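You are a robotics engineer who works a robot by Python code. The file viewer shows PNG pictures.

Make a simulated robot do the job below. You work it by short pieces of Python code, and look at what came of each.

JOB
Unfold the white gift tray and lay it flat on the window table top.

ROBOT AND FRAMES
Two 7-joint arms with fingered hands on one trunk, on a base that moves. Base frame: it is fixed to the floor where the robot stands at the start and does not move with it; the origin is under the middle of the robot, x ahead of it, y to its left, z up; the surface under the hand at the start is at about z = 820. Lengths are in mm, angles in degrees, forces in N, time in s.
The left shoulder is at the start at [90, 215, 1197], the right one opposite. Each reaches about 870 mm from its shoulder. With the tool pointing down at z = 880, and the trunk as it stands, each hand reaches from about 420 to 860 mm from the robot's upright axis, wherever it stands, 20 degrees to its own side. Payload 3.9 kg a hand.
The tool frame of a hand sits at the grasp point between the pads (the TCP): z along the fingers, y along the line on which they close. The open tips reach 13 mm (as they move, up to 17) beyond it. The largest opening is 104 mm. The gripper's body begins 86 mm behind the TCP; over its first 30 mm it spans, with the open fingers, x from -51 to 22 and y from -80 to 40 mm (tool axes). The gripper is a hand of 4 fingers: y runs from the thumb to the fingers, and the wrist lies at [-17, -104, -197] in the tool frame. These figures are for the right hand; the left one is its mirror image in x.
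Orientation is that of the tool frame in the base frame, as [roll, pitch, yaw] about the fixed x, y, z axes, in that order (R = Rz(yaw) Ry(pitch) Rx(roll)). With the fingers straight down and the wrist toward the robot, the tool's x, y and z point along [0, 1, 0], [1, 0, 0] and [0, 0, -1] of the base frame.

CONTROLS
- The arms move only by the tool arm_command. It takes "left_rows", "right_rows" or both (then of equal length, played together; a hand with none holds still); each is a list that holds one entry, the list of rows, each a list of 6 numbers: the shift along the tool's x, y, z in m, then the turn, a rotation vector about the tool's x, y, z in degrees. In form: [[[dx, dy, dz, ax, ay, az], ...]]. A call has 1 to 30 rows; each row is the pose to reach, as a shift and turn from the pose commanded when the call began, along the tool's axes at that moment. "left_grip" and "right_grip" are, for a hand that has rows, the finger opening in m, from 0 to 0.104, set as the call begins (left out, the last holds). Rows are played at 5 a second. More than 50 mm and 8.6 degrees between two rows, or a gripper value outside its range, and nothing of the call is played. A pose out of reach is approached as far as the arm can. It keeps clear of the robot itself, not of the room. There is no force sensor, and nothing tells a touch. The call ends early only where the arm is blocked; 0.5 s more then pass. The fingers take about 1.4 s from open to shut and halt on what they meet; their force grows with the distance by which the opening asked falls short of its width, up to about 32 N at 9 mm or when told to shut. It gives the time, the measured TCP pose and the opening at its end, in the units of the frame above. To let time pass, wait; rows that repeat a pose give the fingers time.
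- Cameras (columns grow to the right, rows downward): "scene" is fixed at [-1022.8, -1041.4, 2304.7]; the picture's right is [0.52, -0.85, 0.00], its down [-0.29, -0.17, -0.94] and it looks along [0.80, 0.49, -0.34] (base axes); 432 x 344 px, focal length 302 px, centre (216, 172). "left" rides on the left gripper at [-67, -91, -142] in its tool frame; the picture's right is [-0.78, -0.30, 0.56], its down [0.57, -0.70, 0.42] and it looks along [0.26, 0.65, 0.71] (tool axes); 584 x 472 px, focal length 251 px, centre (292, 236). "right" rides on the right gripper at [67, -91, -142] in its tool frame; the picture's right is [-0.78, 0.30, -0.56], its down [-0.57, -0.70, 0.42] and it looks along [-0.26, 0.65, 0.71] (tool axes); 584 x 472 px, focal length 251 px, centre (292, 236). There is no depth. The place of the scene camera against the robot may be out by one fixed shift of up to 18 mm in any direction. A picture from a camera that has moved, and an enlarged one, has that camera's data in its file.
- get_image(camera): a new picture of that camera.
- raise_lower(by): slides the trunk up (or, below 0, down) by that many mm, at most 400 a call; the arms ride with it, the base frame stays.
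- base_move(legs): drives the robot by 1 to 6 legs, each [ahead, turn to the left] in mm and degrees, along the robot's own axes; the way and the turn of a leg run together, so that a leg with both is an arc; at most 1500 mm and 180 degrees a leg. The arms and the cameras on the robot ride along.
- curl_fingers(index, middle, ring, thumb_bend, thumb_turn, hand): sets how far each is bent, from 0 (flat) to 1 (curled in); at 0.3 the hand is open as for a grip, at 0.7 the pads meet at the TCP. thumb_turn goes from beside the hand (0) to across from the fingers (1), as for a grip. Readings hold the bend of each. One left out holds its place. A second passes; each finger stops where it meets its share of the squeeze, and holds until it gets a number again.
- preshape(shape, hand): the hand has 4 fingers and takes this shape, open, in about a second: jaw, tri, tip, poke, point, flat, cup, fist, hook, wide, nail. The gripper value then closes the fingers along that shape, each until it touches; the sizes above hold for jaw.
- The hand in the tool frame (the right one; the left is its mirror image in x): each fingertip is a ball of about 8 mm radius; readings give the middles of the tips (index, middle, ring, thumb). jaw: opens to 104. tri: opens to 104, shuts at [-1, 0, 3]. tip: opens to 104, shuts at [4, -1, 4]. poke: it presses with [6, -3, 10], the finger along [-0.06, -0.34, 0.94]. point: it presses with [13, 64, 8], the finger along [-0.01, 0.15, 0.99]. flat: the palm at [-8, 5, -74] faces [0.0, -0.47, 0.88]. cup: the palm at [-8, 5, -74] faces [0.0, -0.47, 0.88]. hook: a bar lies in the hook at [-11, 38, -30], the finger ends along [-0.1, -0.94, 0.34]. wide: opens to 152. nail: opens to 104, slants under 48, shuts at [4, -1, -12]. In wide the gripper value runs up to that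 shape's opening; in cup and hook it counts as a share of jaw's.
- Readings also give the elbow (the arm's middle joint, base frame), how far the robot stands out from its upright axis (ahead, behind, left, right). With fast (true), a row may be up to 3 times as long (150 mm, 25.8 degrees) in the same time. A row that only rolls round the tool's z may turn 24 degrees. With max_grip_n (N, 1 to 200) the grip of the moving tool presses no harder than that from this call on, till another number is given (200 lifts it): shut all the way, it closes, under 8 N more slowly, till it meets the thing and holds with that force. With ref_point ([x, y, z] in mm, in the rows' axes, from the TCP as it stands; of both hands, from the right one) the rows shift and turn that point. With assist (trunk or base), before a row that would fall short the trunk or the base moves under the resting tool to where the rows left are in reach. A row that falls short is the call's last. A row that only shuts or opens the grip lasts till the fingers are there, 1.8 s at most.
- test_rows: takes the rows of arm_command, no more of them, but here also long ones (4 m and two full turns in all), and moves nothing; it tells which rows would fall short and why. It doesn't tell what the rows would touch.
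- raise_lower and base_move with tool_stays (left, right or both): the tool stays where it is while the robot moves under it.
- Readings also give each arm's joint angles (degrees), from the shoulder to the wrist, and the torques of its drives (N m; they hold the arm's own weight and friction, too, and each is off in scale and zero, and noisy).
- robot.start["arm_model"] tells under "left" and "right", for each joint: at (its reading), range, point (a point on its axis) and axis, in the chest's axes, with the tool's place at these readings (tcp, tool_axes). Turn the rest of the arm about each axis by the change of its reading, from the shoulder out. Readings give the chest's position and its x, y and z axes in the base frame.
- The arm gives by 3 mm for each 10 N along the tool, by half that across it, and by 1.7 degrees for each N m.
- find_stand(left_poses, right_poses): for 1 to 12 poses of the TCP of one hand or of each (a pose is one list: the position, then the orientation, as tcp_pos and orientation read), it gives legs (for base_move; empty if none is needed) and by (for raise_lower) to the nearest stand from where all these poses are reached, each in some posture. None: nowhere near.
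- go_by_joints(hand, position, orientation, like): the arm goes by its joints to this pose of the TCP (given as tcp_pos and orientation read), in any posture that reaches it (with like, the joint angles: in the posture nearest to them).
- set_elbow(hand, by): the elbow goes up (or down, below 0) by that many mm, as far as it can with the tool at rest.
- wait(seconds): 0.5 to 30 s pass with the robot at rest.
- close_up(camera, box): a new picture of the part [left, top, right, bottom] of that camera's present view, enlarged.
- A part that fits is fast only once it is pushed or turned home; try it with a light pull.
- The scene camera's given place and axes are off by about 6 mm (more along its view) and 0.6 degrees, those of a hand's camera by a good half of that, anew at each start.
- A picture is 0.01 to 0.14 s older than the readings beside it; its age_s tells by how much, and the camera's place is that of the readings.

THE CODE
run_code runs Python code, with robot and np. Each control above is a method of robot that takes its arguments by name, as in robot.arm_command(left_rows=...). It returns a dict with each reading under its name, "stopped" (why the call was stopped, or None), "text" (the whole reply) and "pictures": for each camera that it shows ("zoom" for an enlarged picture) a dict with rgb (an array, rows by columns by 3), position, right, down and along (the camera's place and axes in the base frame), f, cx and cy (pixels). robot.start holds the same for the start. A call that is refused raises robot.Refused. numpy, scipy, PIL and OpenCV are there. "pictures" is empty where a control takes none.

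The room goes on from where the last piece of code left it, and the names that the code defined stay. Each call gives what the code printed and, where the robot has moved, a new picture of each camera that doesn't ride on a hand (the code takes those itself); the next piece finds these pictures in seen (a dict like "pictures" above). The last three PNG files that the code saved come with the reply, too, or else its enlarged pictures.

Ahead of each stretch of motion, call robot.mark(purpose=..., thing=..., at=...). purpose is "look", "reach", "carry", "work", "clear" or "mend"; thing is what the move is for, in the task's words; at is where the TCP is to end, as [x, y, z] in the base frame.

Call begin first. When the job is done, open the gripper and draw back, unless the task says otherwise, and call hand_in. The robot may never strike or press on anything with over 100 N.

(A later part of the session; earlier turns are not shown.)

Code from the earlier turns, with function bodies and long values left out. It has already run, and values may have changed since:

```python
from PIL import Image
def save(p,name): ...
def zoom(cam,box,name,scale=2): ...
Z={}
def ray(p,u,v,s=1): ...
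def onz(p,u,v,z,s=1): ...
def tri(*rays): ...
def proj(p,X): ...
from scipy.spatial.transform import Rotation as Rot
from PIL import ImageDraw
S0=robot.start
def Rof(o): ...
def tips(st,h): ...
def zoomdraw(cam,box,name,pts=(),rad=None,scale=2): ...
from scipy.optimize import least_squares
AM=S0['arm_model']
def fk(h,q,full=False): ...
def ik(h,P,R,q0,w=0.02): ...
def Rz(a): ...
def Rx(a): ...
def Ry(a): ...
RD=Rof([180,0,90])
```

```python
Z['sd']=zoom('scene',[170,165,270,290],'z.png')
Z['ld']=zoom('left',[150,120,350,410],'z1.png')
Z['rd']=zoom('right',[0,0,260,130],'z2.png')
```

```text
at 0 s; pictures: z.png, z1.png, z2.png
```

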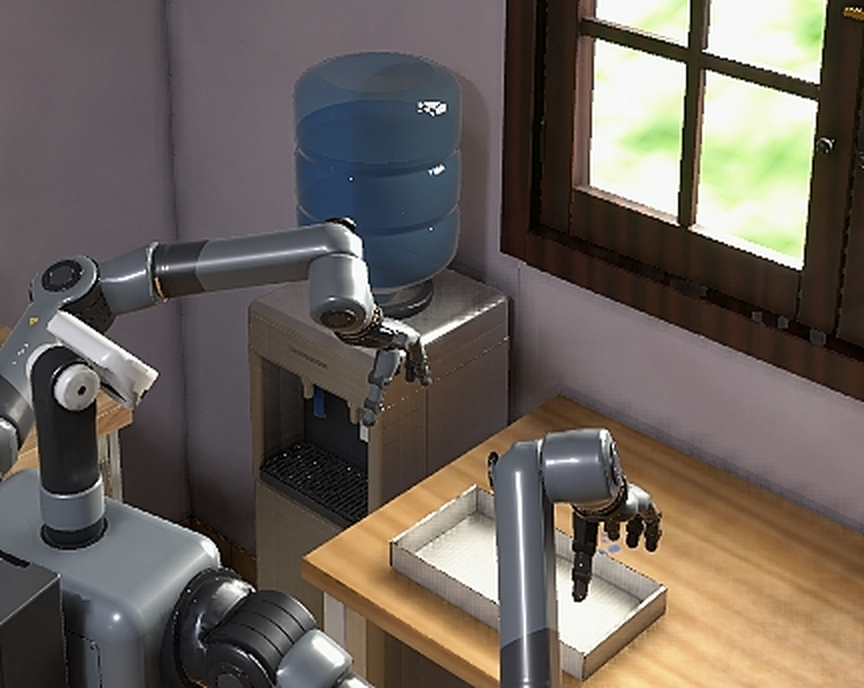

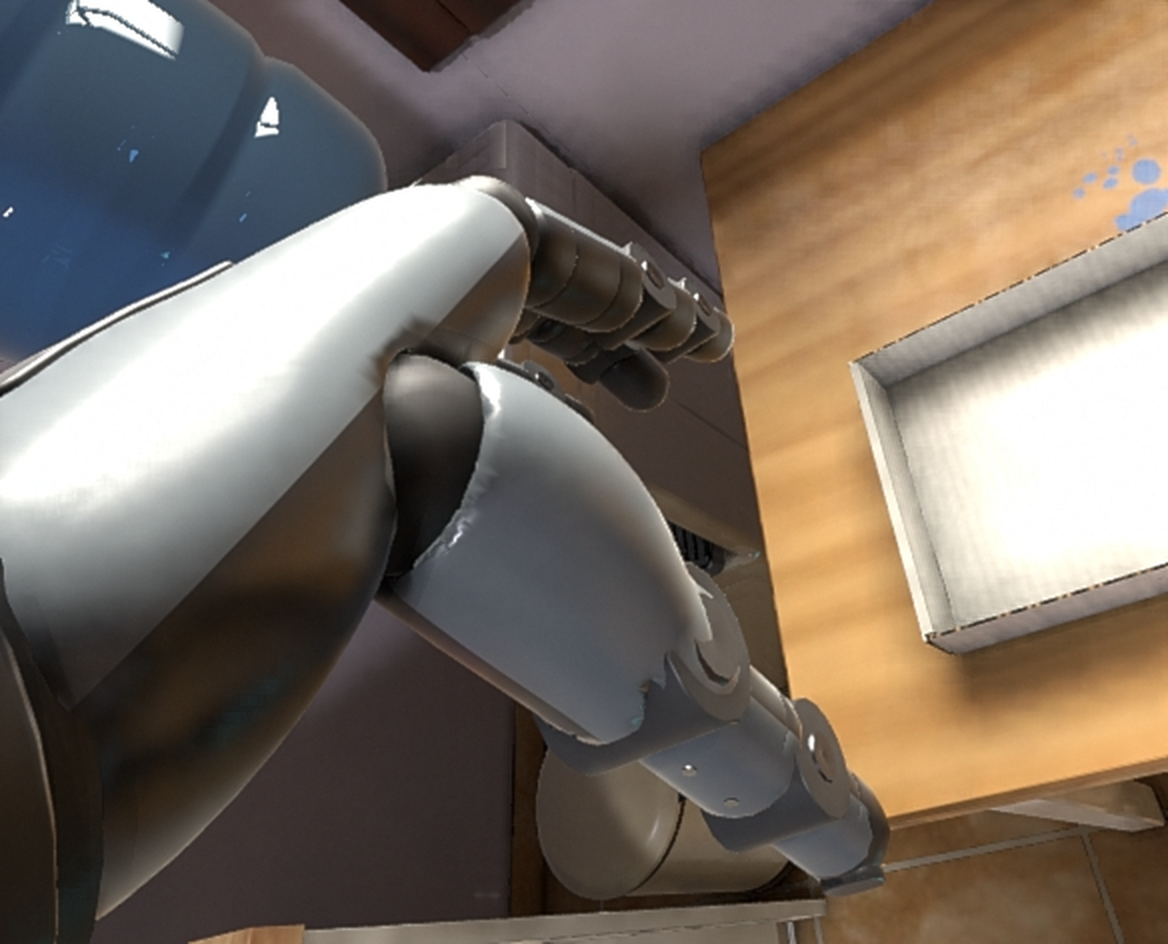

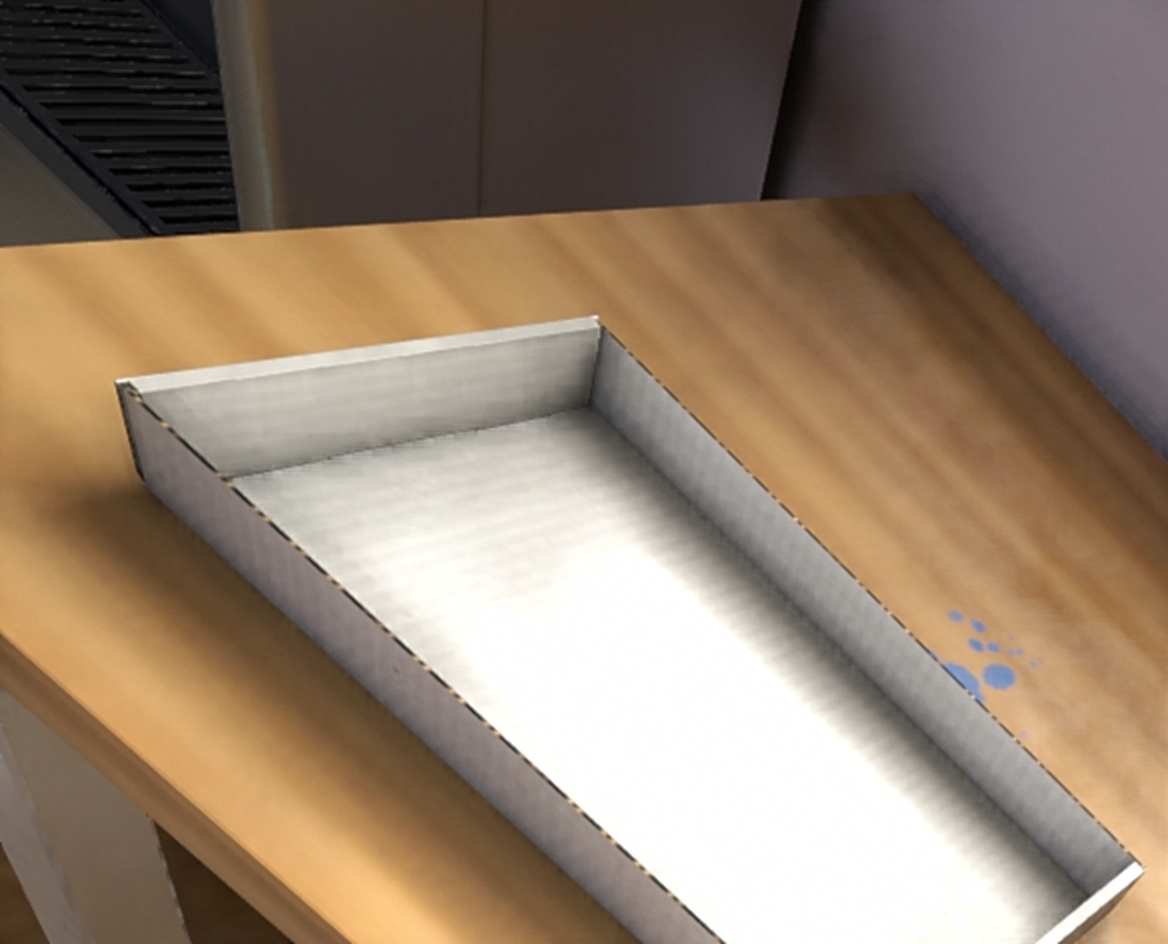

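```python
A=Rz(-12.4)
X,e=tri(ray(Z['sd'],508,293,2),ray(Z['ld'],508,121,2)); print('disp back right top',X,e,X@A)
for a in [(370,362),(250,305)]:
    Y=onz(Z['sd'],*a,X[2],2); print(Y,Y@A)
for a in [(303,553),(562,396)]:
    Y=onz(Z['sd'],*a,820,2); print('table',Y,Y@A)
# reach survey, base turned -12.4 and ahead
def mir(q): return np.array(q)*np.array([1,1,-1,1,-1,-1,-1])
qR=np.array([38.5,45.6,-24.5,76.3,89.8,-86.7,-70.5]); qL=mir(qR)
print(fk('left',qL)[0],fk('right',qR)[0])
for D in (550,):
  for du,v,z,tl in [(0,-72-150,850,0),(0,-72-280,835,0),(0,-72-150,850,20),(70,-72-230,840,0),(-70,-72-230,840,0),(130,-72-130,835,0),(-130,-72-130,835,0),(0,-72,830,0)]:
    q,e=ik('right',np.array([D+du,v,z-1172.6]),Rx(-tl)@Rz(90)@RD,qR); print('R',du,v,q,round(e,1),fk('right',q,True)[2][3])
  for du,v,z,tl in [(0,-72+150,850,0),(0,-72+280,835,0),(0,-72+150,850,20),(70,-72+230,840,0),(-70,-72+230,840,0),(130,-72+130,835,0),(-130,-72+130,835,0),(0,-72-20,830,0)]:
    q,e=ik('left',np.array([D+du,v,z-1172.6]),Rx(tl)@Rz(-90)@RD,qL); print('L',du,v,q,round(e,1),fk('left',q,True)[2][3])
```

```text
disp back right top [1071.7   44.7 1025.1] [5.3, 5.3] [1037.1  273.8 1025.1]
[ 786.1  125.9 1025.1] [ 740.8  291.8 1025.1]
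[ 833.6  381.  1025.1] [ 732.3  551.1 1025.1]
table [586.7 113.6 820. ] [548.6 237.  820. ]
table [1150.   -17.2  820. ] [1126.8  230.1  820. ]
[636.5 357.5  33.2] [ 600.3 -259.5 -331.9]
R 0 -222 [ 30.   50.3 -24.1  95.2  90.5 -82.9 -60.1] 0.0 [ 228.1 -423.1 -146.2]
R 0 -352 [ 28.7  56.7 -19.4  80.4  97.3 -88.2 -78. ] 0.0 [ 214.6 -445.9 -124.8]
R 0 -222 [ 37.2  50.2 -35.6  99.8  75.2 -88.1 -47.8] 0.0 [ 254.  -413.1 -131.3]
R 70 -302 [ 44.3  45.9 -26.4  63.5  92.2 -88.6 -78.7] 0.0 [ 284.8 -392.4 -116.4]
R -70 -302 [ 12.5  60.3 -12.1 104.7  96.5 -83.4 -66.9] 0.0 [ 149.3 -467.4 -137.3]
R 130 -202 [ 59.9  29.6 -31.8  41.1  86.7 -84.3 -80.5] 0.0 [ 347.4 -300.6  -92.4]
R -130 -202 [  4.6  56.  -14.9 124.6  85.6 -78.2 -51.7] 0.0 [ 118.8 -457.4 -164.9]
R 0 -72 [ 35.6  35.3 -34.7  96.2  76.6 -77.3 -46.4] 0.0 [ 264.6 -355.3 -178.5]
L 0 78 [  33.1   25.2  -16.3   76.  -112.1   88.3  111.3] 0.0 [ 262.1  319.2 -202.5]
L 0 208 [  27.7   35.7   -9.7   72.  -104.9   91.9   98. ] 0.0 [ 233.8  373.8 -192. ]
L 0 78 [  42.    25.6  -26.2   76.1 -124.3   94.5  121.7] 0.0 [ 296.1  307.4 -173.7]
L 70 158 [  42.8   26.6  -10.8   52.1 -111.7   90.    94.5] 0.0 [ 299.8  317.6 -164. ]
L -70 158 [  17.5   36.7  -11.7   92.1 -104.8   89.4  109.5] 0.0 [ 186.5  384.6 -213.9]
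L 130 58 [  65.8   12.1   -5.3   14.1 -122.1   79.1   85.6] 0.1 [363.3 219.1 -83.5]
L -130 58 [  14.    29.9  -19.6  105.2 -114.1   86.   122.9] 0.0 [ 170.6  354.  -240.5]
L 0 -92 [  42.5    6.5  -23.6   62.8 -123.7   78.7  118.7] 0.0 [ 294.3  215.2 -195. ]
at 0 s; pictures: none, as the robot has not moved
```

```python
robot.mark(purpose='reach',thing='white gift tray',at=[695,-207,950])
st=robot.base_move(legs=[[180,-16]])
print(st['text'])
V1={}
V1['L']=robot.get_image(camera='left')['pictures']['left'];V1['R']=robot.get_image(camera='right')['pictures']['right']
save(V1['L'],'left.png');save(V1['R'],'right.png'); S1=st
```

```text
time_s: 2.1
left_tcp_pos: [727.8, -245.5, 1142.2]
left_orientation: [180.0, 0.0, 74.3]
left_width: 103.7
left_shape: jaw
left_bend: [0.3, 0.3, 0.3, 0.3, 0.98]
left_fingertips: [[-12.1, 58.8, 2.7], [11.5, 60.2, 4.0], [35.3, 60.0, -0.1], [-0.3, -60.3, 1.5]]
left_joint angles: [105.4, 39.0, -72.0, 78.3, -104.2, 83.3, -117.3]
left_joint torques: [18.39, 5.13, 8.11, -2.23, -0.03, -0.14, -0.24]
left_elbow: [594.2, 136.3, 1301.2]
right_tcp_pos: [492.8, -555.9, 1117.9]
right_orientation: [179.9, 0.1, 74.4]
right_width: 103.5
right_shape: jaw
right_bend: [0.3, 0.3, 0.3, 0.3, 0.98]
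right_fingertips: [[12.4, 59.5, 3.3], [-10.5, 59.5, 3.5], [-34.9, 59.9, -0.1], [-0.4, -60.3, 1.1]]
right_joint angles: [2.0, 63.6, 35.5, 129.3, 71.4, -101.5, 22.5]
right_joint torques: [5.63, 9.93, 9.22, 1.3, -1.0, 0.69, 0.26]
right_elbow: [142.0, -524.7, 1059.6]
trunk travel left (down, up): [-625.0, 315.0]
robot x, y, heading: [175.4, -21.9, -15.5]
stands out: [666.0, 244.0, 333.0, 564.0]
chest position: [177.2, -24.3, 1172.1]
chest axes: [[0.963, -0.2696, 0.0006], [0.2696, 0.963, -0.0002], [-0.0006, 0.0004, 1.0]]
at 2 s; pictures: scene, left.png, right.png
```

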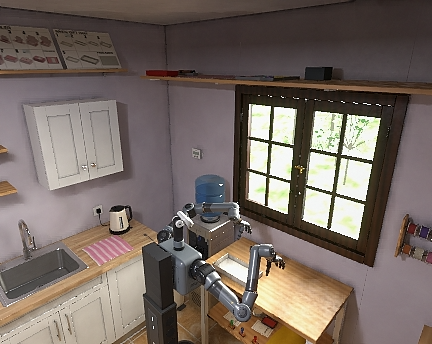

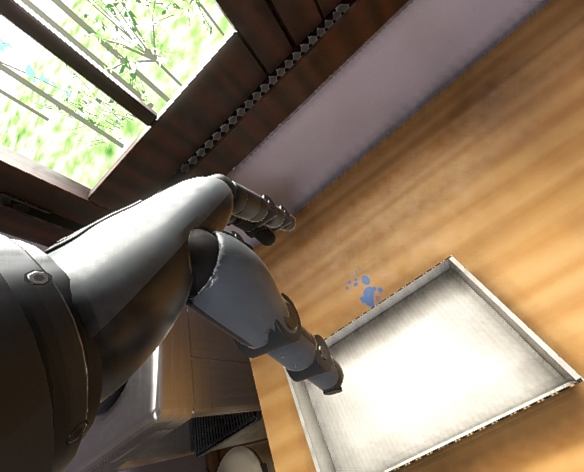

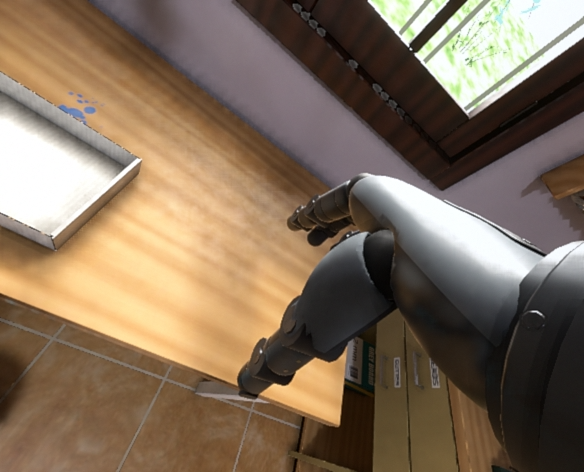

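```python
Z['L1']=zoom('left',[434,245,584,400],'z.png')
Z['R1']=zoom('right',[30,140,160,260],'z1.png')
Z['L1b']=zoom('left',[335,255,405,320],'z2.png')
```

```text
at 2 s; pictures: z.png, z1.png, z2.png
```

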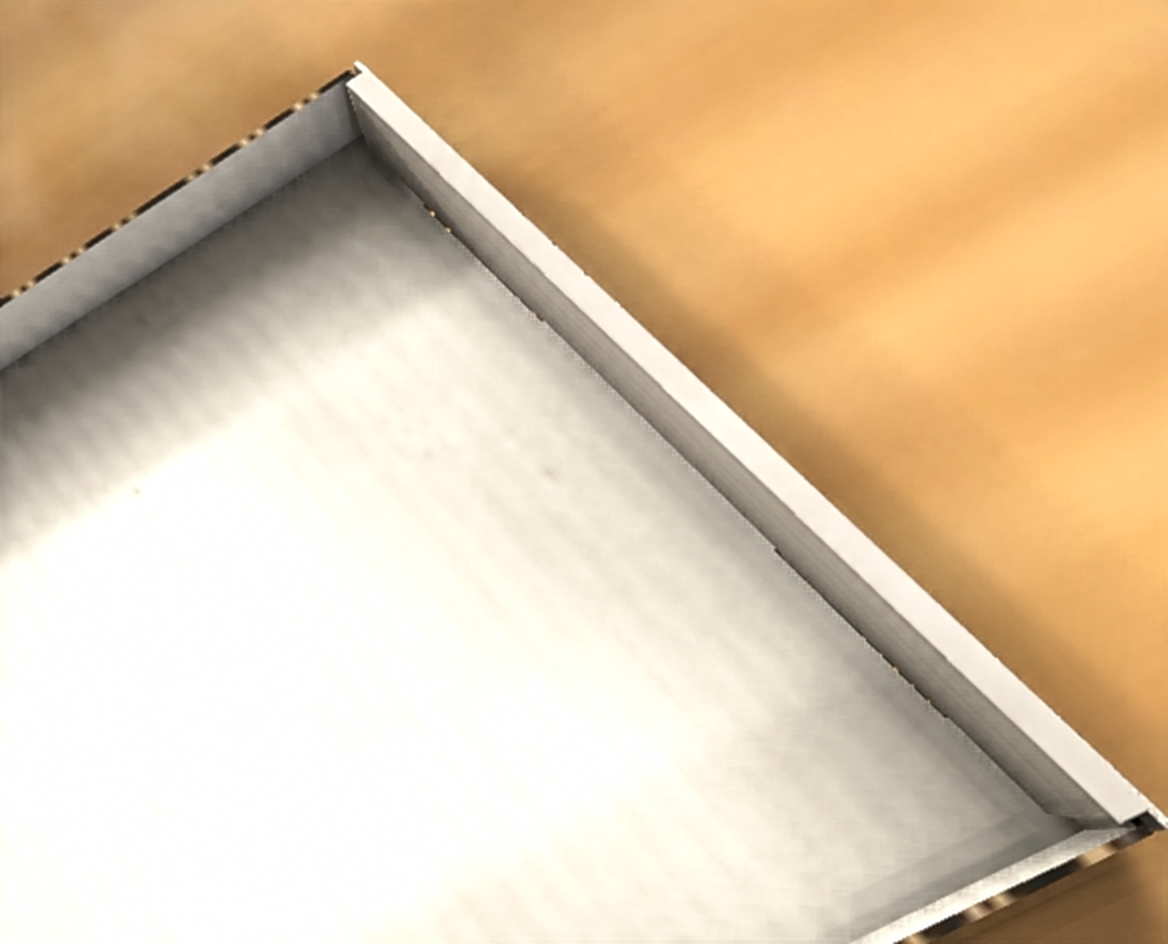

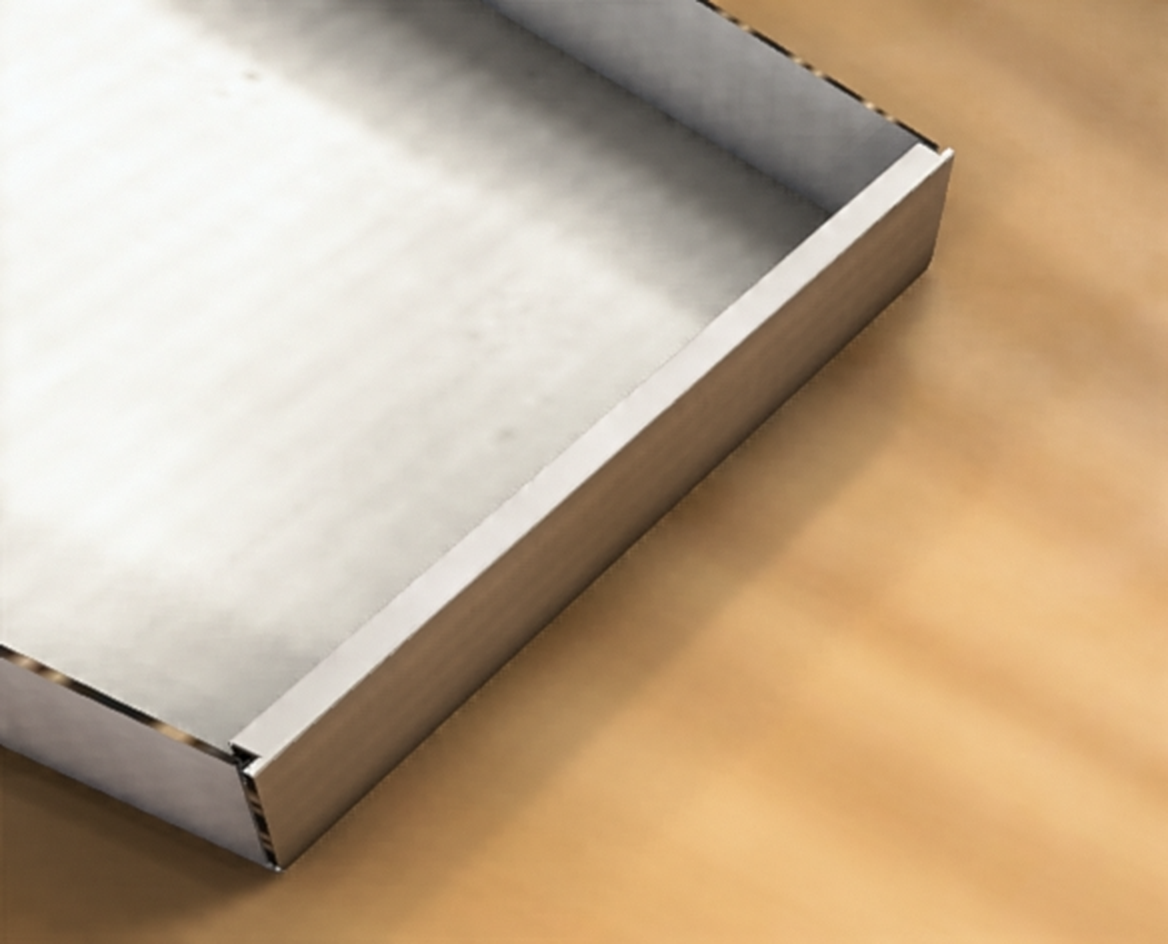

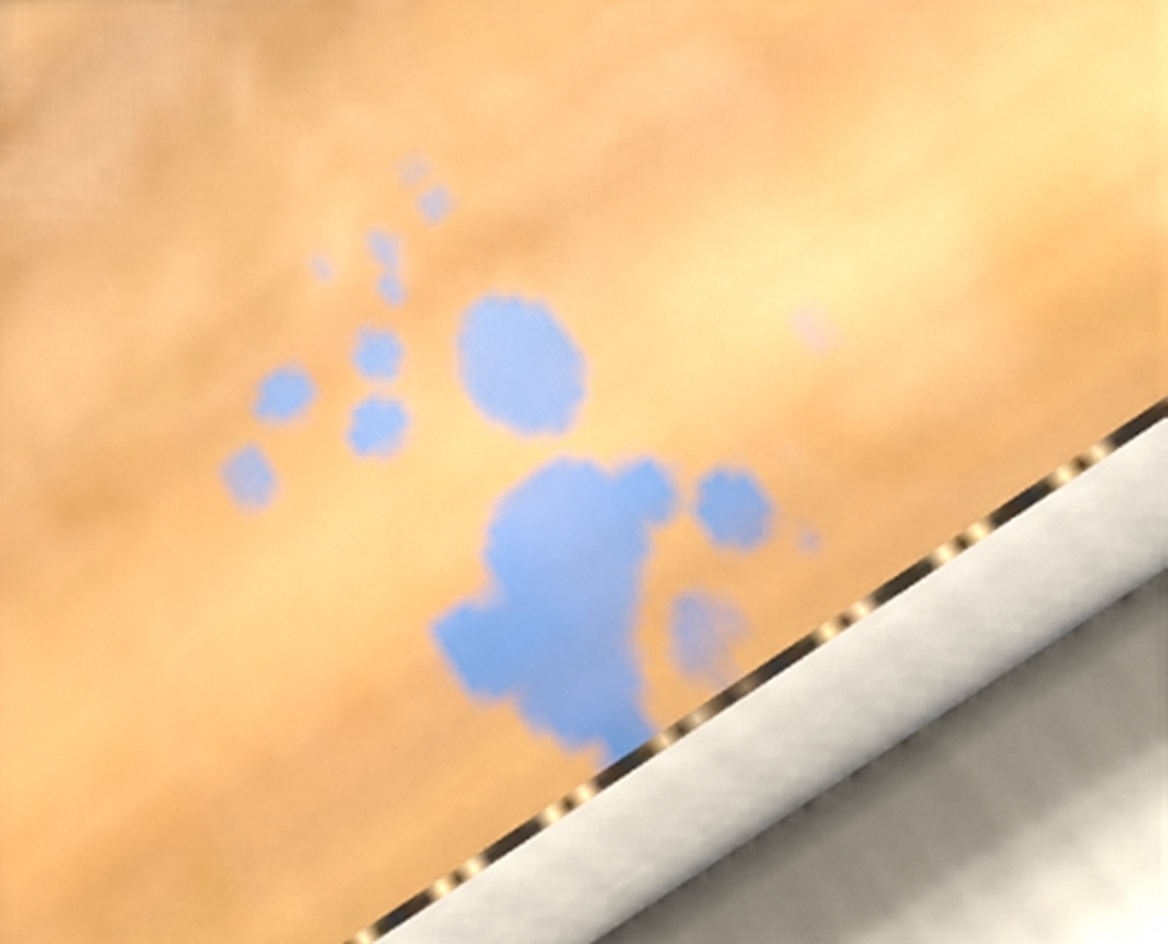

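```python
OBS=[]
def ob(key,view,lst,s=2,sig=2.0):
    for n,u,v in lst: OBS.append((Z[key],view,n,u/s,v/s,sig/s))
ob('L_left','L0',[('OT++',321,128),('OT-+',503,801),('IT-+',521,781),('IT++',343,127),('OB-+',570,835)])
ob('a','L0',[('OT-+',423,648),('IT-+',503,566),('OB-+',662,768)],sig=5)
ob('b','R0',[('OT-+',279,203),('IT-+',403,264),('OB-+',385,637)],sig=5)
ob('R_left','R0',[('OT++',491,71),('IT++',495,80),('IB++',487,153)],s=1,sig=1.5)
ob('R_right','R0',[('OT+-',935,232),('IT+-',909,218),('OT--',343,721),('IT--',333,690),('OB--',283,810),('OB+-',856,325),('s1',356,64),('s2',499,432)])
ob('L_right','L0',[('OT+-',703,78),('IT+-',680,101),('IB+-',669,240),('s1',260,583),('s2',797,558)])
ob('L1','L1',[('OT+-',359,62),('IT+-',346,84),('IT--',1121,822),('s1',137,491),('s2',549,472)])
ob('R1','R1',[('OT+-',954,151),('IT+-',919,143),('OT--',254,776),('IT--',232,743),('OB--',283,870),('OB+-',928,268),('s1',250,76),('s2',505,433)])
ob('L1b','L1',[('p',521,364)],sig=4);ob('tl','L0',[('p',1103,47)]);ob('rd','R0',[('p',998,677)])
def corr(p,e):
    B=np.array([p['right'],p['down'],p['along']],float).T
    B2=B@Rot.from_rotvec(np.radians(e[3:6])).as_matrix()
    q=dict(p); q['position']=np.array(p['position'])+B@e[:3]; q['right'],q['down'],q['along']=B2.T; return q
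def BA():
    views=sorted({o[1] for o in OBS})
    x0=np.r_[695,-207,-12.4,820,338,178,171,45,6, 40,-100,0,-140,150,0,np.zeros(12),np.zeros(6*len(views))]
    def pt(x,n):
        cx,cy,yaw,z0,L,Wo,Wi,H,T=x[:9]
        if n=='s1': l=[x[9],x[10],1.6]
        elif n=='s2': l=[x[11],x[12],1.6]
        elif n=='p': l=[x[13],x[14],0]
        else:
            a=1 if n[2]=='+' else -1; b=1 if n[3]=='+' else -1
            l={'OT':[a*Wo/2,b*L/2,H-0.3],'OB':[a*Wo/2,b*L/2,1.0],'IT':[a*Wi/2,b*(L/2-T),H-0.3],'IB':[a*Wi/2,b*(L/2-T),1.8]}[n[:2]]
        return Rz(yaw)@np.array(l)+[cx,cy,z0]
    def f(x):
        r=[]
        for p,vw,n,u,v,s in OBS:
            e=(x[15:21] if vw[0]=='L' else x[21:27])+x[27+6*views.index(vw):33+6*views.index(vw)]
            r+=list((proj(corr(p,e),pt(x,n))-[u,v])/s)
        r+=list(x[15:27]/np.tile([2.5,2.5,2.5,.3,.3,.3],2)); r+=list(x[27:]/np.tile([.5,.5,.5,.07,.07,.07],len(views)))
        return np.array(r)
    s=least_squares(f,x0,loss='soft_l1'); C=np.linalg.inv(s.jac.T@s.jac)
    return s.x,np.sqrt(np.diag(C)),s.fun
x,sd,res=BA()
np.set_printoptions(precision=2)
print(x[:15],sd[:9]);print(x[15:21],x[21:27],sd[15:27]);print(x[27:].reshape(-1,6))
print([(o[1],o[2],res[2*i:2*i+2].round(1).tolist()) for i,o in enumerate(OBS) if np.abs(res[2*i:2*i+2]).max()>1.5])
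```

```text
[ 699.77 -206.31  -11.9   821.83  341.39  182.62  176.59   41.63    5.68   44.1   -61.2     1.91 -140.43  155.98  -37.16] [3.34 2.54 0.21 3.73 2.05 1.18 1.16 0.49 0.18]
[-0.25  0.78 -1.4  -0.23 -0.23 -0.1 ] [ 0.81 -0.68  3.12 -0.04  0.09  0.44] [2.21 2.09 2.61 0.22 0.23 0.17 1.96 1.88 2.44 0.16 0.16 0.18]
[[ 0.03  0.02  0.11 -0.02 -0.03 -0.02]
 [-0.04  0.01 -0.16  0.01  0.02  0.01]
 [-0.06 -0.07  0.   -0.01 -0.01  0.03]
 [ 0.09  0.04  0.08  0.    0.01 -0.01]]
[('L0', 'OB-+', [2.1, 0.5]), ('R0', 'IT-+', [-1.1, -1.5]), ('R0', 'OB-+', [0.5, 2.6]), ('R0', 'OB--', [-0.8, 1.6]), ('L0', 'IB+-', [-2.0, -8.0]), ('R1', 'OB+-', [1.5, -1.9])]
at 2 s; pictures: none, as the robot has not moved
```

```python
from scipy.spatial.transform import Slerp
TR=dict(c=x[[0,1,3]].copy(),yaw=x[2]); CE={'left':x[15:21].copy(),'right':x[21:27].copy()}
def W(p): return Rz(TR['yaw'])@np.array(p,float)+TR['c']
def Tl(P): return (np.array(P,float)-TR['c'])@Rz(TR['yaw'])
def ori(h,yaw=90,tilt=0,side=0):
    # yaw: inward turn from the default; tilt: fingertips lead toward the thumb side
    sg=1 if h=='right' else -1
    return Rz(TR['yaw'])@Rz(sg*yaw)@Ry(tilt)@Rx(side)@RD
def pose(h,p,R,ref=(0,0,0)): return (W(p)-R@np.array(ref,float),R)
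def eul(R): return Rot.from_matrix(R).as_euler('xyz',degrees=True).tolist()
ST=S1
CMD={h:(np.array(ST[h+'_tcp_pos']),Rof(ST[h+'_orientation'])) for h in ('left','right')}
def seg(a,b,n,ease=False,ref=(0,0,0)):
    ref=np.array(ref,float); sl=Slerp([0,1],Rot.from_matrix([a[1],b[1]])); out=[]
    for i in range(1,n+1):
        s=i/n
        if ease: s=0.5*s+0.5*(3*s*s-2*s**3)
        R=sl(s).as_matrix(); out.append(((a[0]+a[1]@ref)*(1-s)+(b[0]+b[1]@ref)*s-R@ref,R))
    return out
def torows(h,ps):
    P0,R0=CMD[h]
    return [[list(map(float,np.r_[R0.T@(P-P0)/1000,Rot.from_matrix(R0.T@R).as_rotvec(degrees=True)])) for P,R in ps]]
def report(st,hs=('left','right')):
    for h in hs:
        P,R=CMD[h]; M=np.array(st[h+'_tcp_pos']); Rm=Rof(st[h+'_orientation'])
        print(h,'tcp',Tl(M).round(1),'dev',(Tl(M)-Tl(P)).round(1),'rot',(Rot.from_matrix(Rm@R.T).as_rotvec(degrees=True)@Rz(TR['yaw'])).round(1),'w',st[h+'_width'],'bend',st[h+'_bend'],'q',np.round(st[h+'_joint angles']))
        print('   tips',Tl(tips(st,h)).round(1).tolist())
def run(left=None,right=None,**kw):
    global ST
    n=max(len(left or []),len(right or [])); a={}
    ps={'left':left,'right':right}
    for h,p in ps.items():
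        if p: ps[h]=p+[p[-1]]*(n-len(p)); a[h+'_rows']=torows(h,ps[h])
    st=robot.arm_command(**a,**kw); ST=st
    for h,p in ps.items():
        if p: CMD[h]=p[-1]
    print('t',st['time_s'],'stopped',st['stopped'])
    extra=[l for l in st['text'].split('\n') if not l.startswith(('left_','right_','time_s','trunk','robot x','stands','chest'))]
    if extra: print(extra)
    report(st); return st
def chestik(h,P,R,q0):
    C=np.array(ST['chest axes']).T
    return ik(h,C.T@(P-ST['chest position']),C.T@R,q0)
TIP={'right':np.array([1,59.5,3.4]),'left':np.array([-1,59.5,3.4])}
hovL=pose('left',[0,0,110],ori('left',90))
hovR=pose('right',[0,-146,85],ori('right',90,20),TIP['right'])
print(ori('right',90,20)[:,2]@Rz(TR['yaw']))
qL,e=chestik('left',*hovL,np.array([45,40,-30,90,75,-80,-45.]));print(qL,e)
print(chestik('right',*hovR,qR))
print(robot.test_rows(right_rows=torows('right',seg(CMD['right'],hovR,16,True)))['text'])
```

```text
[-0.   -0.34 -0.94]
[ 49.17  27.7  -38.46  98.14  73.14 -79.87 -26.17] 0.00295457940467543
(array([ 46.33,  54.58, -34.4 ,  98.39,  84.75, -94.35, -50.12]), np.float64(0.004431113929990438))
every row is in reach
right fingertips at the last pose, as now bent (base frame): [[658.0, -347.0, 908.0], [681.0, -351.0, 906.0], [705.0, -354.0, 910.0], [647.0, -458.0, 950.0]]
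at 2 s; pictures: scene
```

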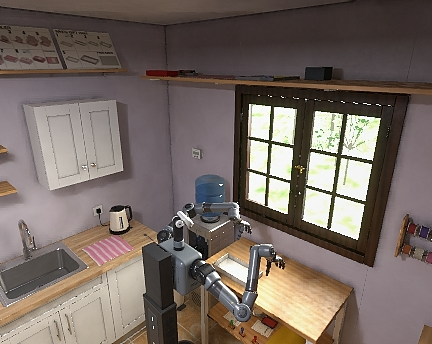

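```python
C=np.array(ST['chest axes']).T; cp=np.array(ST['chest position'])
q0=np.array(ST['left_joint angles'])
for s in np.linspace(0,1,9):
    P,R,pts=fk('left',q0+(qL-q0)*s,True)
    print(round(s,2),'tcp',Tl(C@P+cp).round(),'wrist',Tl(C@pts[5]+cp).round(),'elbow',Tl(C@pts[3]+cp).round())
print('dispenser corner',Tl([786,126,1025]),'right tcp',Tl(ST['right_tcp_pos']))
```

```text
0.0 tcp [ 35. -31. 320.] wrist [-68.  -8. 517.] elbow [-176.  315.  479.]
0.12 tcp [ -49. -145.  336.] wrist [-77.  -6. 508.] elbow [-166.  318.  445.]
0.25 tcp [ -95. -205.  428.] wrist [-74.   4. 504.] elbow [-160.  322.  410.]
0.38 tcp [ -57. -200.  530.] wrist [-59.  20. 496.] elbow [-158.  327.  374.]
0.5 tcp [  47. -149.  562.] wrist [-36.  40. 478.] elbow [-160.  332.  339.]
0.62 tcp [151. -86. 490.] wrist [-11.  61. 448.] elbow [-166.  337.  303.]
0.75 tcp [186. -41. 344.] wrist [  9.  80. 406.] elbow [-177.  343.  269.]
0.88 tcp [126. -17. 196.] wrist [ 19.  94. 357.] elbow [-192.  348.  236.]
1.0 tcp [  0.  -0. 110.] wrist [ 17. 104. 306.] elbow [-211.  353.  205.]
dispenser corner [ 15.85 342.94 203.17] right tcp [-130.44 -384.76  296.07]
at 2 s; pictures: none, as the robot has not moved
```

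```python
robot.mark(purpose='reach',thing='white gift tray',at=hovL[0].round().tolist())
try:
    st=robot.go_by_joints(hand='left',position=hovL[0].tolist(),orientation=eul(hovL[1]),like=qL.tolist())
    ST=st; CMD['left']=hovL; print(st['text'][:200]); report(st)
except robot.Refused as e: print('refused',e)
```

```text
time_s: 6.8
left_tcp_pos: [700.2, -206.5, 930.9]
left_orientation: [-179.9, 0.1, -11.8]
left_width: 103.7
left_shape: jaw
left_bend: [0.3, 0.3, 0.3, 0.3, 0.98]
left_fingertips: [[-12.1, 58.8, 2.7], [1
left tcp [  0.5  -0.1 109.1] dev [ 0.5 -0.1 -0.9] rot [0.1 0.1 0.1] w 103.7 bend [0.3, 0.3, 0.3, 0.3, 0.98] q [ 49.  28. -39.  98.  73. -80. -26.]
   tips [[-11.5, -58.9, 106.3], [12.1, -60.3, 104.9], [35.9, -60.0, 109.0], [0.1, 60.2, 107.7]]
right tcp [-130.5 -385.2  295.5] dev [-0.  -0.4 -0.6] rot [0. 0. 0.] w 103.5 bend [0.3, 0.3, 0.3, 0.3, 0.98] q [   2.   64.   36.  129.   71. -101.   22.]
   tips [[-70.3, -376.6, 292.3], [-71.7, -399.5, 292.1], [-72.9, -423.9, 295.7], [-190.7, -381.7, 294.3]]
at 7 s; pictures: scene
```

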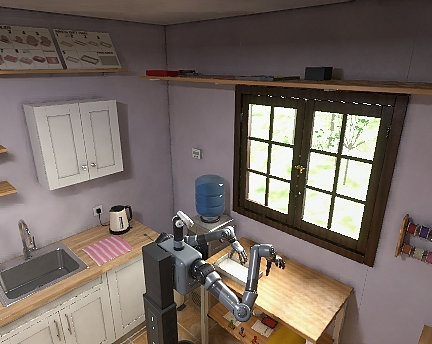

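```python
V2={'L':robot.get_image(camera='left')['pictures']['left']}
def boxof(p,pts,m=12):
    q=np.array([proj(p,X) for X in pts]); 
    return [int(max(0,q[:,0].min()-m)),int(max(0,q[:,1].min()-m)),int(min(584,q[:,0].max()+m)),int(min(472,q[:,1].max()+m))]
def look(h,pts,name,m=12,scale=2):
    p=robot.get_image(camera=h)['pictures'][h]
    return zoom(h,boxof(p,[W(a) for a in pts],m),name,scale)
Z['L2']=look('left',[[a*92,-171,z] for a in(-1,1) for z in (0,42)],'z.png')
robot.mark(purpose='reach',thing='right end wall of the white gift tray',at=hovR[0].round().tolist())
holdL0=pose('left',[0,0,32],ori('left',90))
run(left=seg(CMD['left'],holdL0,14,True),right=seg(CMD['right'],hovR,14,True),left_grip=0.0,max_grip_n=200)
for h in ('left','right'): save(robot.get_image(camera=h)['pictures'][h],h+'.png')
```

```text
t 10.1 stopped None
["left joints allow a turn about the tool's z of: [100.0, -140.0]", "right joints allow a turn about the tool's z of: [130.0, -140.0]"]
left tcp [ 0.6 -1.  33.3] dev [ 0.6 -1.   1.3] rot [0.1 0.  0.1] w 10.0 bend [0.68, 0.67, 0.68, 0.64, 1.0] q [ 44.  26. -43.  94.  69. -73. -31.]
   tips [[-7.2, -11.5, 29.4], [11.5, -11.9, 29.3], [31.0, -11.8, 33.2], [-0.1, 16.9, 31.0]]
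right tcp [   0.3 -200.4  107.5] dev [-0.7  0.3 -1.1] rot [0.3 0.2 0.2] w 103.9 bend [0.3, 0.3, 0.3, 0.3, 0.98] q [ 44.  52. -30.  99.  82. -98. -50.]
   tips [[-12.4, -145.6, 84.3], [10.5, -145.6, 84.1], [34.9, -143.9, 87.2], [0.9, -257.6, 126.8]]
at 10 s; pictures: scene, z.png, left.png, right.png
```

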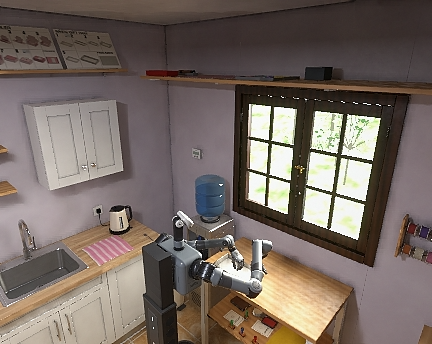

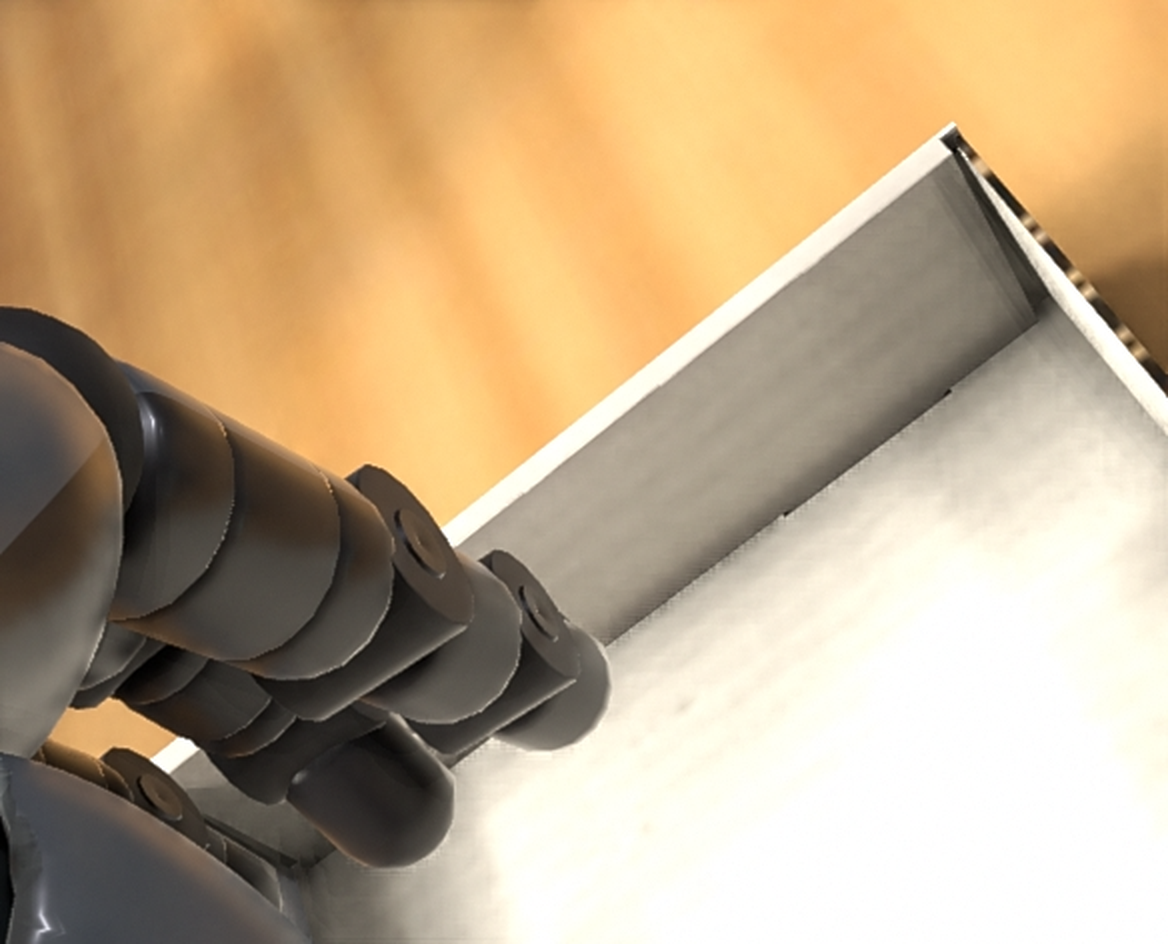

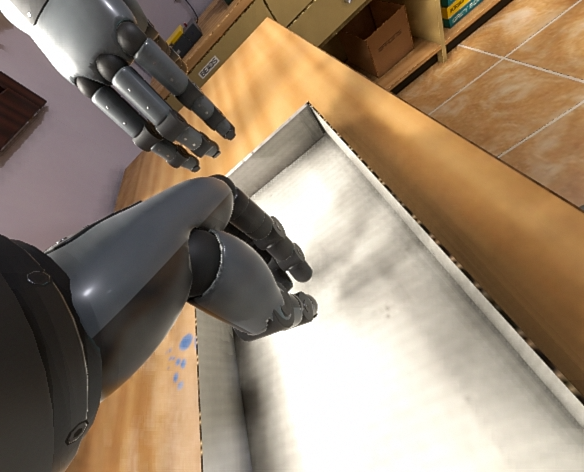

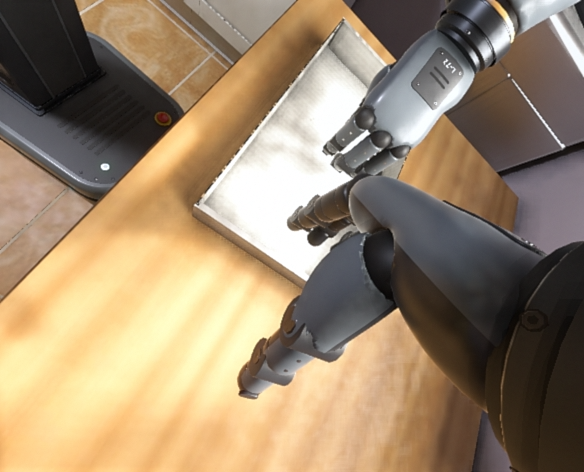

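```python
Z['L3']=zoom('left',[200,90,350,210],'z.png')
Z['R3']=zoom('right',[180,170,300,270],'z1.png')
Z['R3b']=zoom('right',[300,5,400,85],'z2.png')
Z['L3b']=robot.close_up(camera='left',box=[150,320,230,400])['pictures']['zoom']
im=Z['L3b']['rgb'].astype(float); from scipy import ndimage as ndi
m=(im[...,2]-im[...,0])>20; lab,n=ndi.label(m); sz=ndi.sum(m,lab,range(1,n+1)); print([(int(s),np.round(ndi.center_of_mass(lab==i+1)[::-1],1)) for i,s in enumerate(sz) if s>100], proj(corr(Z['L3b'],CE['left']),W([x[13],x[14],0])))
```

```text
[(4418, array([267.8, 130.3])), (246, array([323.3, 130.8])), (563, array([220.9, 246.9])), (904, array([251.5, 258.2])), (825, array([207.7, 338.7])), (407, array([233.5, 382.2]))] [267.07 107.49]
at 10 s; pictures: z.png, z1.png, z2.png
```

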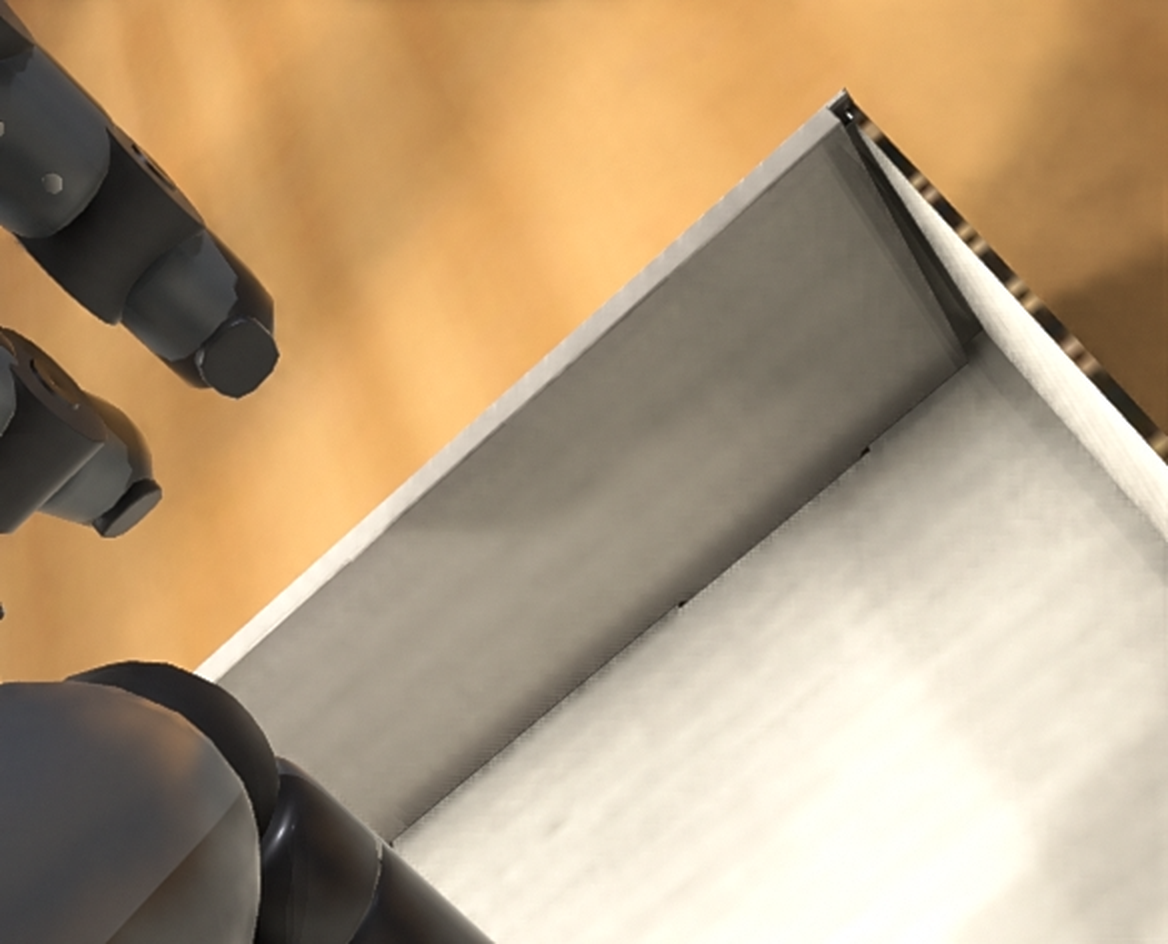

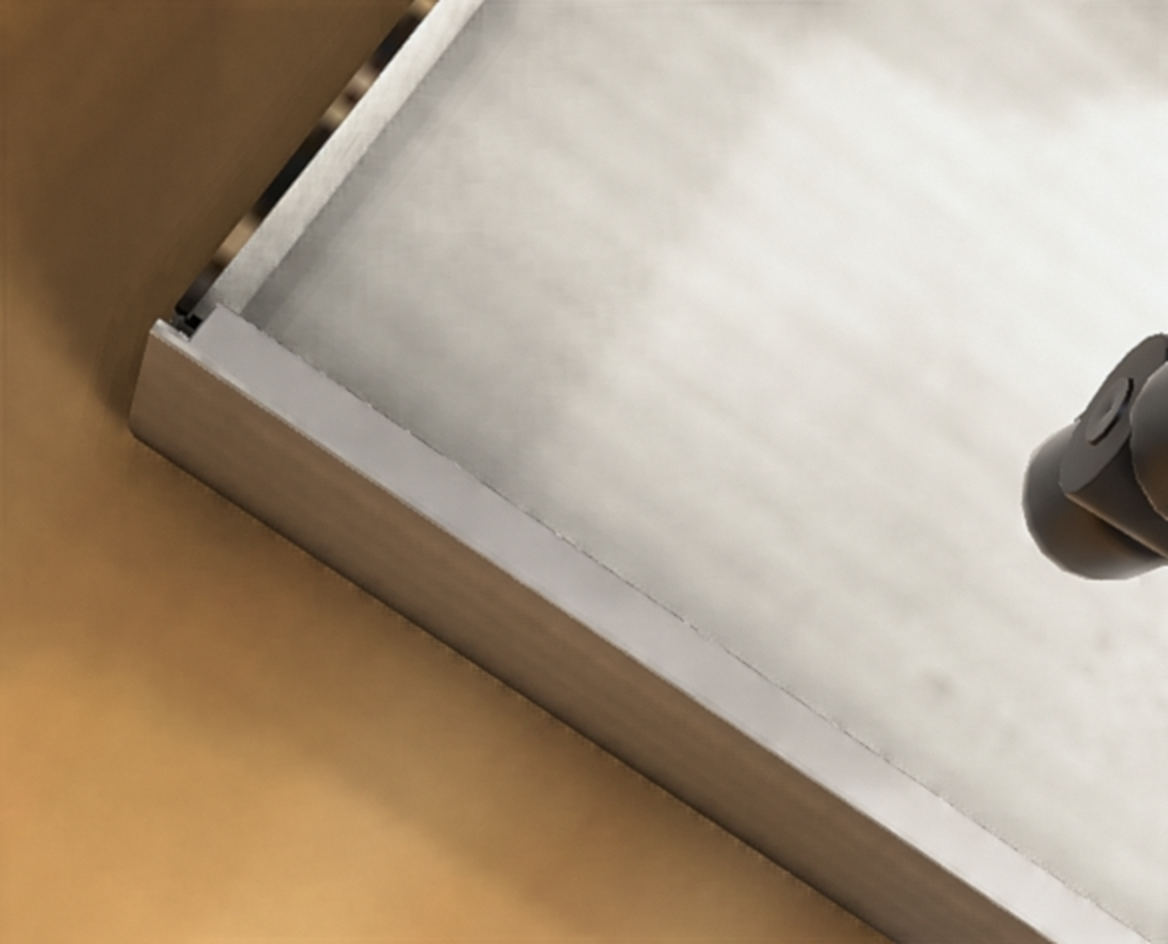

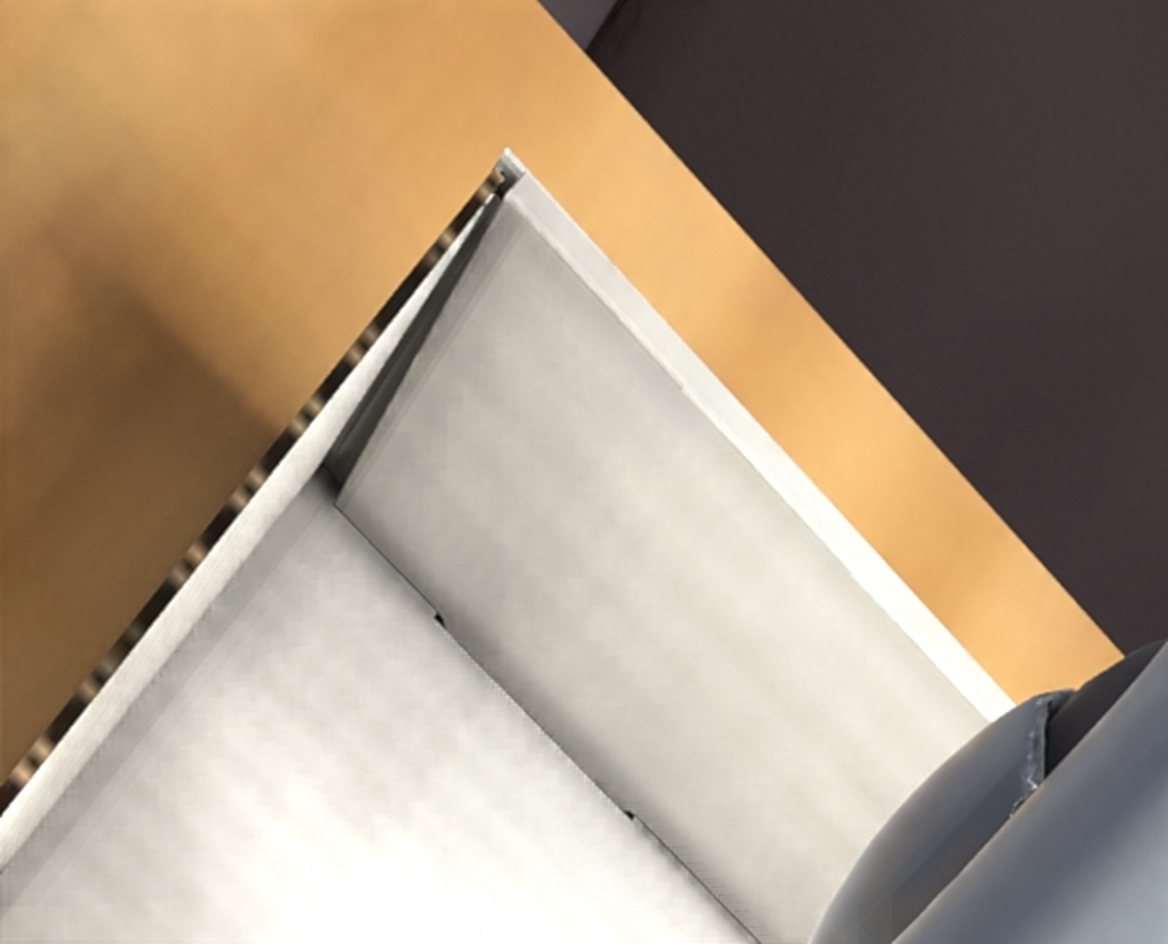

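```python
OBS[:]=[o for o in OBS if o[2][:2]!='IB']
ob('L2','L2',[('OT--',952,122),('IT--',952,153),('s2',683,706)],sig=2.5)
ob('L3','L3',[('OT--',844,88),('IT--',842,123)],sig=2.5)
ob('L3b','L3',[('p',267.8,130.3)],s=1,sig=1.5)
ob('R3','R3',[('OT--',151,331),('IT--',219,304),('OB--',130,432),('s2',937,685)],sig=3)
ob('R3b','R3',[('OT-+',507,148),('IT-+',507,196)],sig=3)
x,sd,res=BA()
print(x[:15],sd[:9]);print(x[15:21],x[21:27],sd[15:27]);print(x[27:].reshape(-1,6))
print([(o[1],o[2],res[2*i:2*i+2].round(1).tolist()) for i,o in enumerate(OBS) if np.abs(res[2*i:2*i+2]).max()>1.5])
TR=dict(c=x[[0,1,3]].copy(),yaw=x[2]); CE={'left':x[15:21].copy(),'right':x[21:27].copy()}
report(ST)
def onT(p,h,u,v,axis,val,s=2):
    o,d=ray(corr(p,CE[h]),u,v,s); o=Tl(o); d=d@Rz(TR['yaw']); return o+d*(val-o[axis])/d[axis]
print([onT(Z['L3'],'left',*a,2,1.6) for a in [(967,362),(868,451),(680,606),(985,330)]])
print([onT(Z['R3b'],'right',*a,2,1.6) for a in [(337,504),(436,615),(632,817),(322,465)]])
```

```text
[ 702.73 -206.93  -12.    818.73  343.54  183.77  177.69   41.82    5.77   44.26  -61.63    1.8  -141.35  156.82  -37.5 ] [0.59 0.57 0.15 2.29 0.7  0.43 0.43 0.38 0.16]
[-0.77 -0.7   0.18 -0.16 -0.17 -0.02] [ 2.09 -1.08  4.09 -0.17  0.13  0.46] [1.4  1.31 1.75 0.16 0.16 0.12 1.03 1.07 1.86 0.14 0.11 0.13]
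[[-0.01  0.17  0.06 -0.06 -0.03  0.  ]
 [ 0.01 -0.09 -0.05  0.03  0.02 -0.  ]
 [ 0.22 -0.08  0.06  0.01  0.02  0.01]
 [-0.26 -0.02 -0.06  0.   -0.02 -0.02]
 [-0.28 -0.05 -0.09 -0.02 -0.03  0.04]
 [ 0.21  0.01  0.21  0.02  0.03 -0.01]
 [ 0.12 -0.   -0.02 -0.01  0.01 -0.01]]
[('L0', 'OB-+', [2.0, 0.4]), ('R0', 'IT-+', [-1.0, -1.5]), ('R0', 'OB-+', [0.5, 2.2]), ('R0', 'OB--', [-1.0, 1.6]), ('R1', 'OB+-', [1.5, -2.1]), ('R3', 'OB--', [-1.5, 0.1])]
left tcp [-2.4 -1.  36.4] dev [ 0.6 -1.   1.3] rot [0.1 0.  0.1] w 10.0 bend [0.68, 0.67, 0.68, 0.64, 1.0] q [ 44.  26. -43.  94.  69. -73. -31.]
   tips [[-10.2, -11.5, 32.4], [8.5, -11.8, 32.4], [28.0, -11.8, 36.3], [-3.1, 16.9, 34.1]]
right tcp [  -2.4 -200.5  110.6] dev [-0.7  0.3 -1.1] rot [0.3 0.2 0.2] w 103.9 bend [0.3, 0.3, 0.3, 0.3, 0.98] q [ 44.  52. -30.  99.  82. -98. -50.]
   tips [[-15.2, -145.6, 87.4], [7.7, -145.6, 87.2], [32.1, -143.8, 90.3], [-1.6, -257.6, 129.9]]
[array([ -85.62, -163.37,    1.6 ]), array([ -67.06, -162.1 ,    1.6 ]), array([ -31.27, -162.38,    1.6 ]), array([ -90.34, -166.62,    1.6 ])]
[array([-85.47, 164.2 ,   1.6 ]), array([-67.08, 162.99,   1.6 ]), array([-30.7 , 163.03,   1.6 ]), array([-89.91, 167.44,   1.6 ])]
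at 10 s; pictures: none, as the robot has not moved
```

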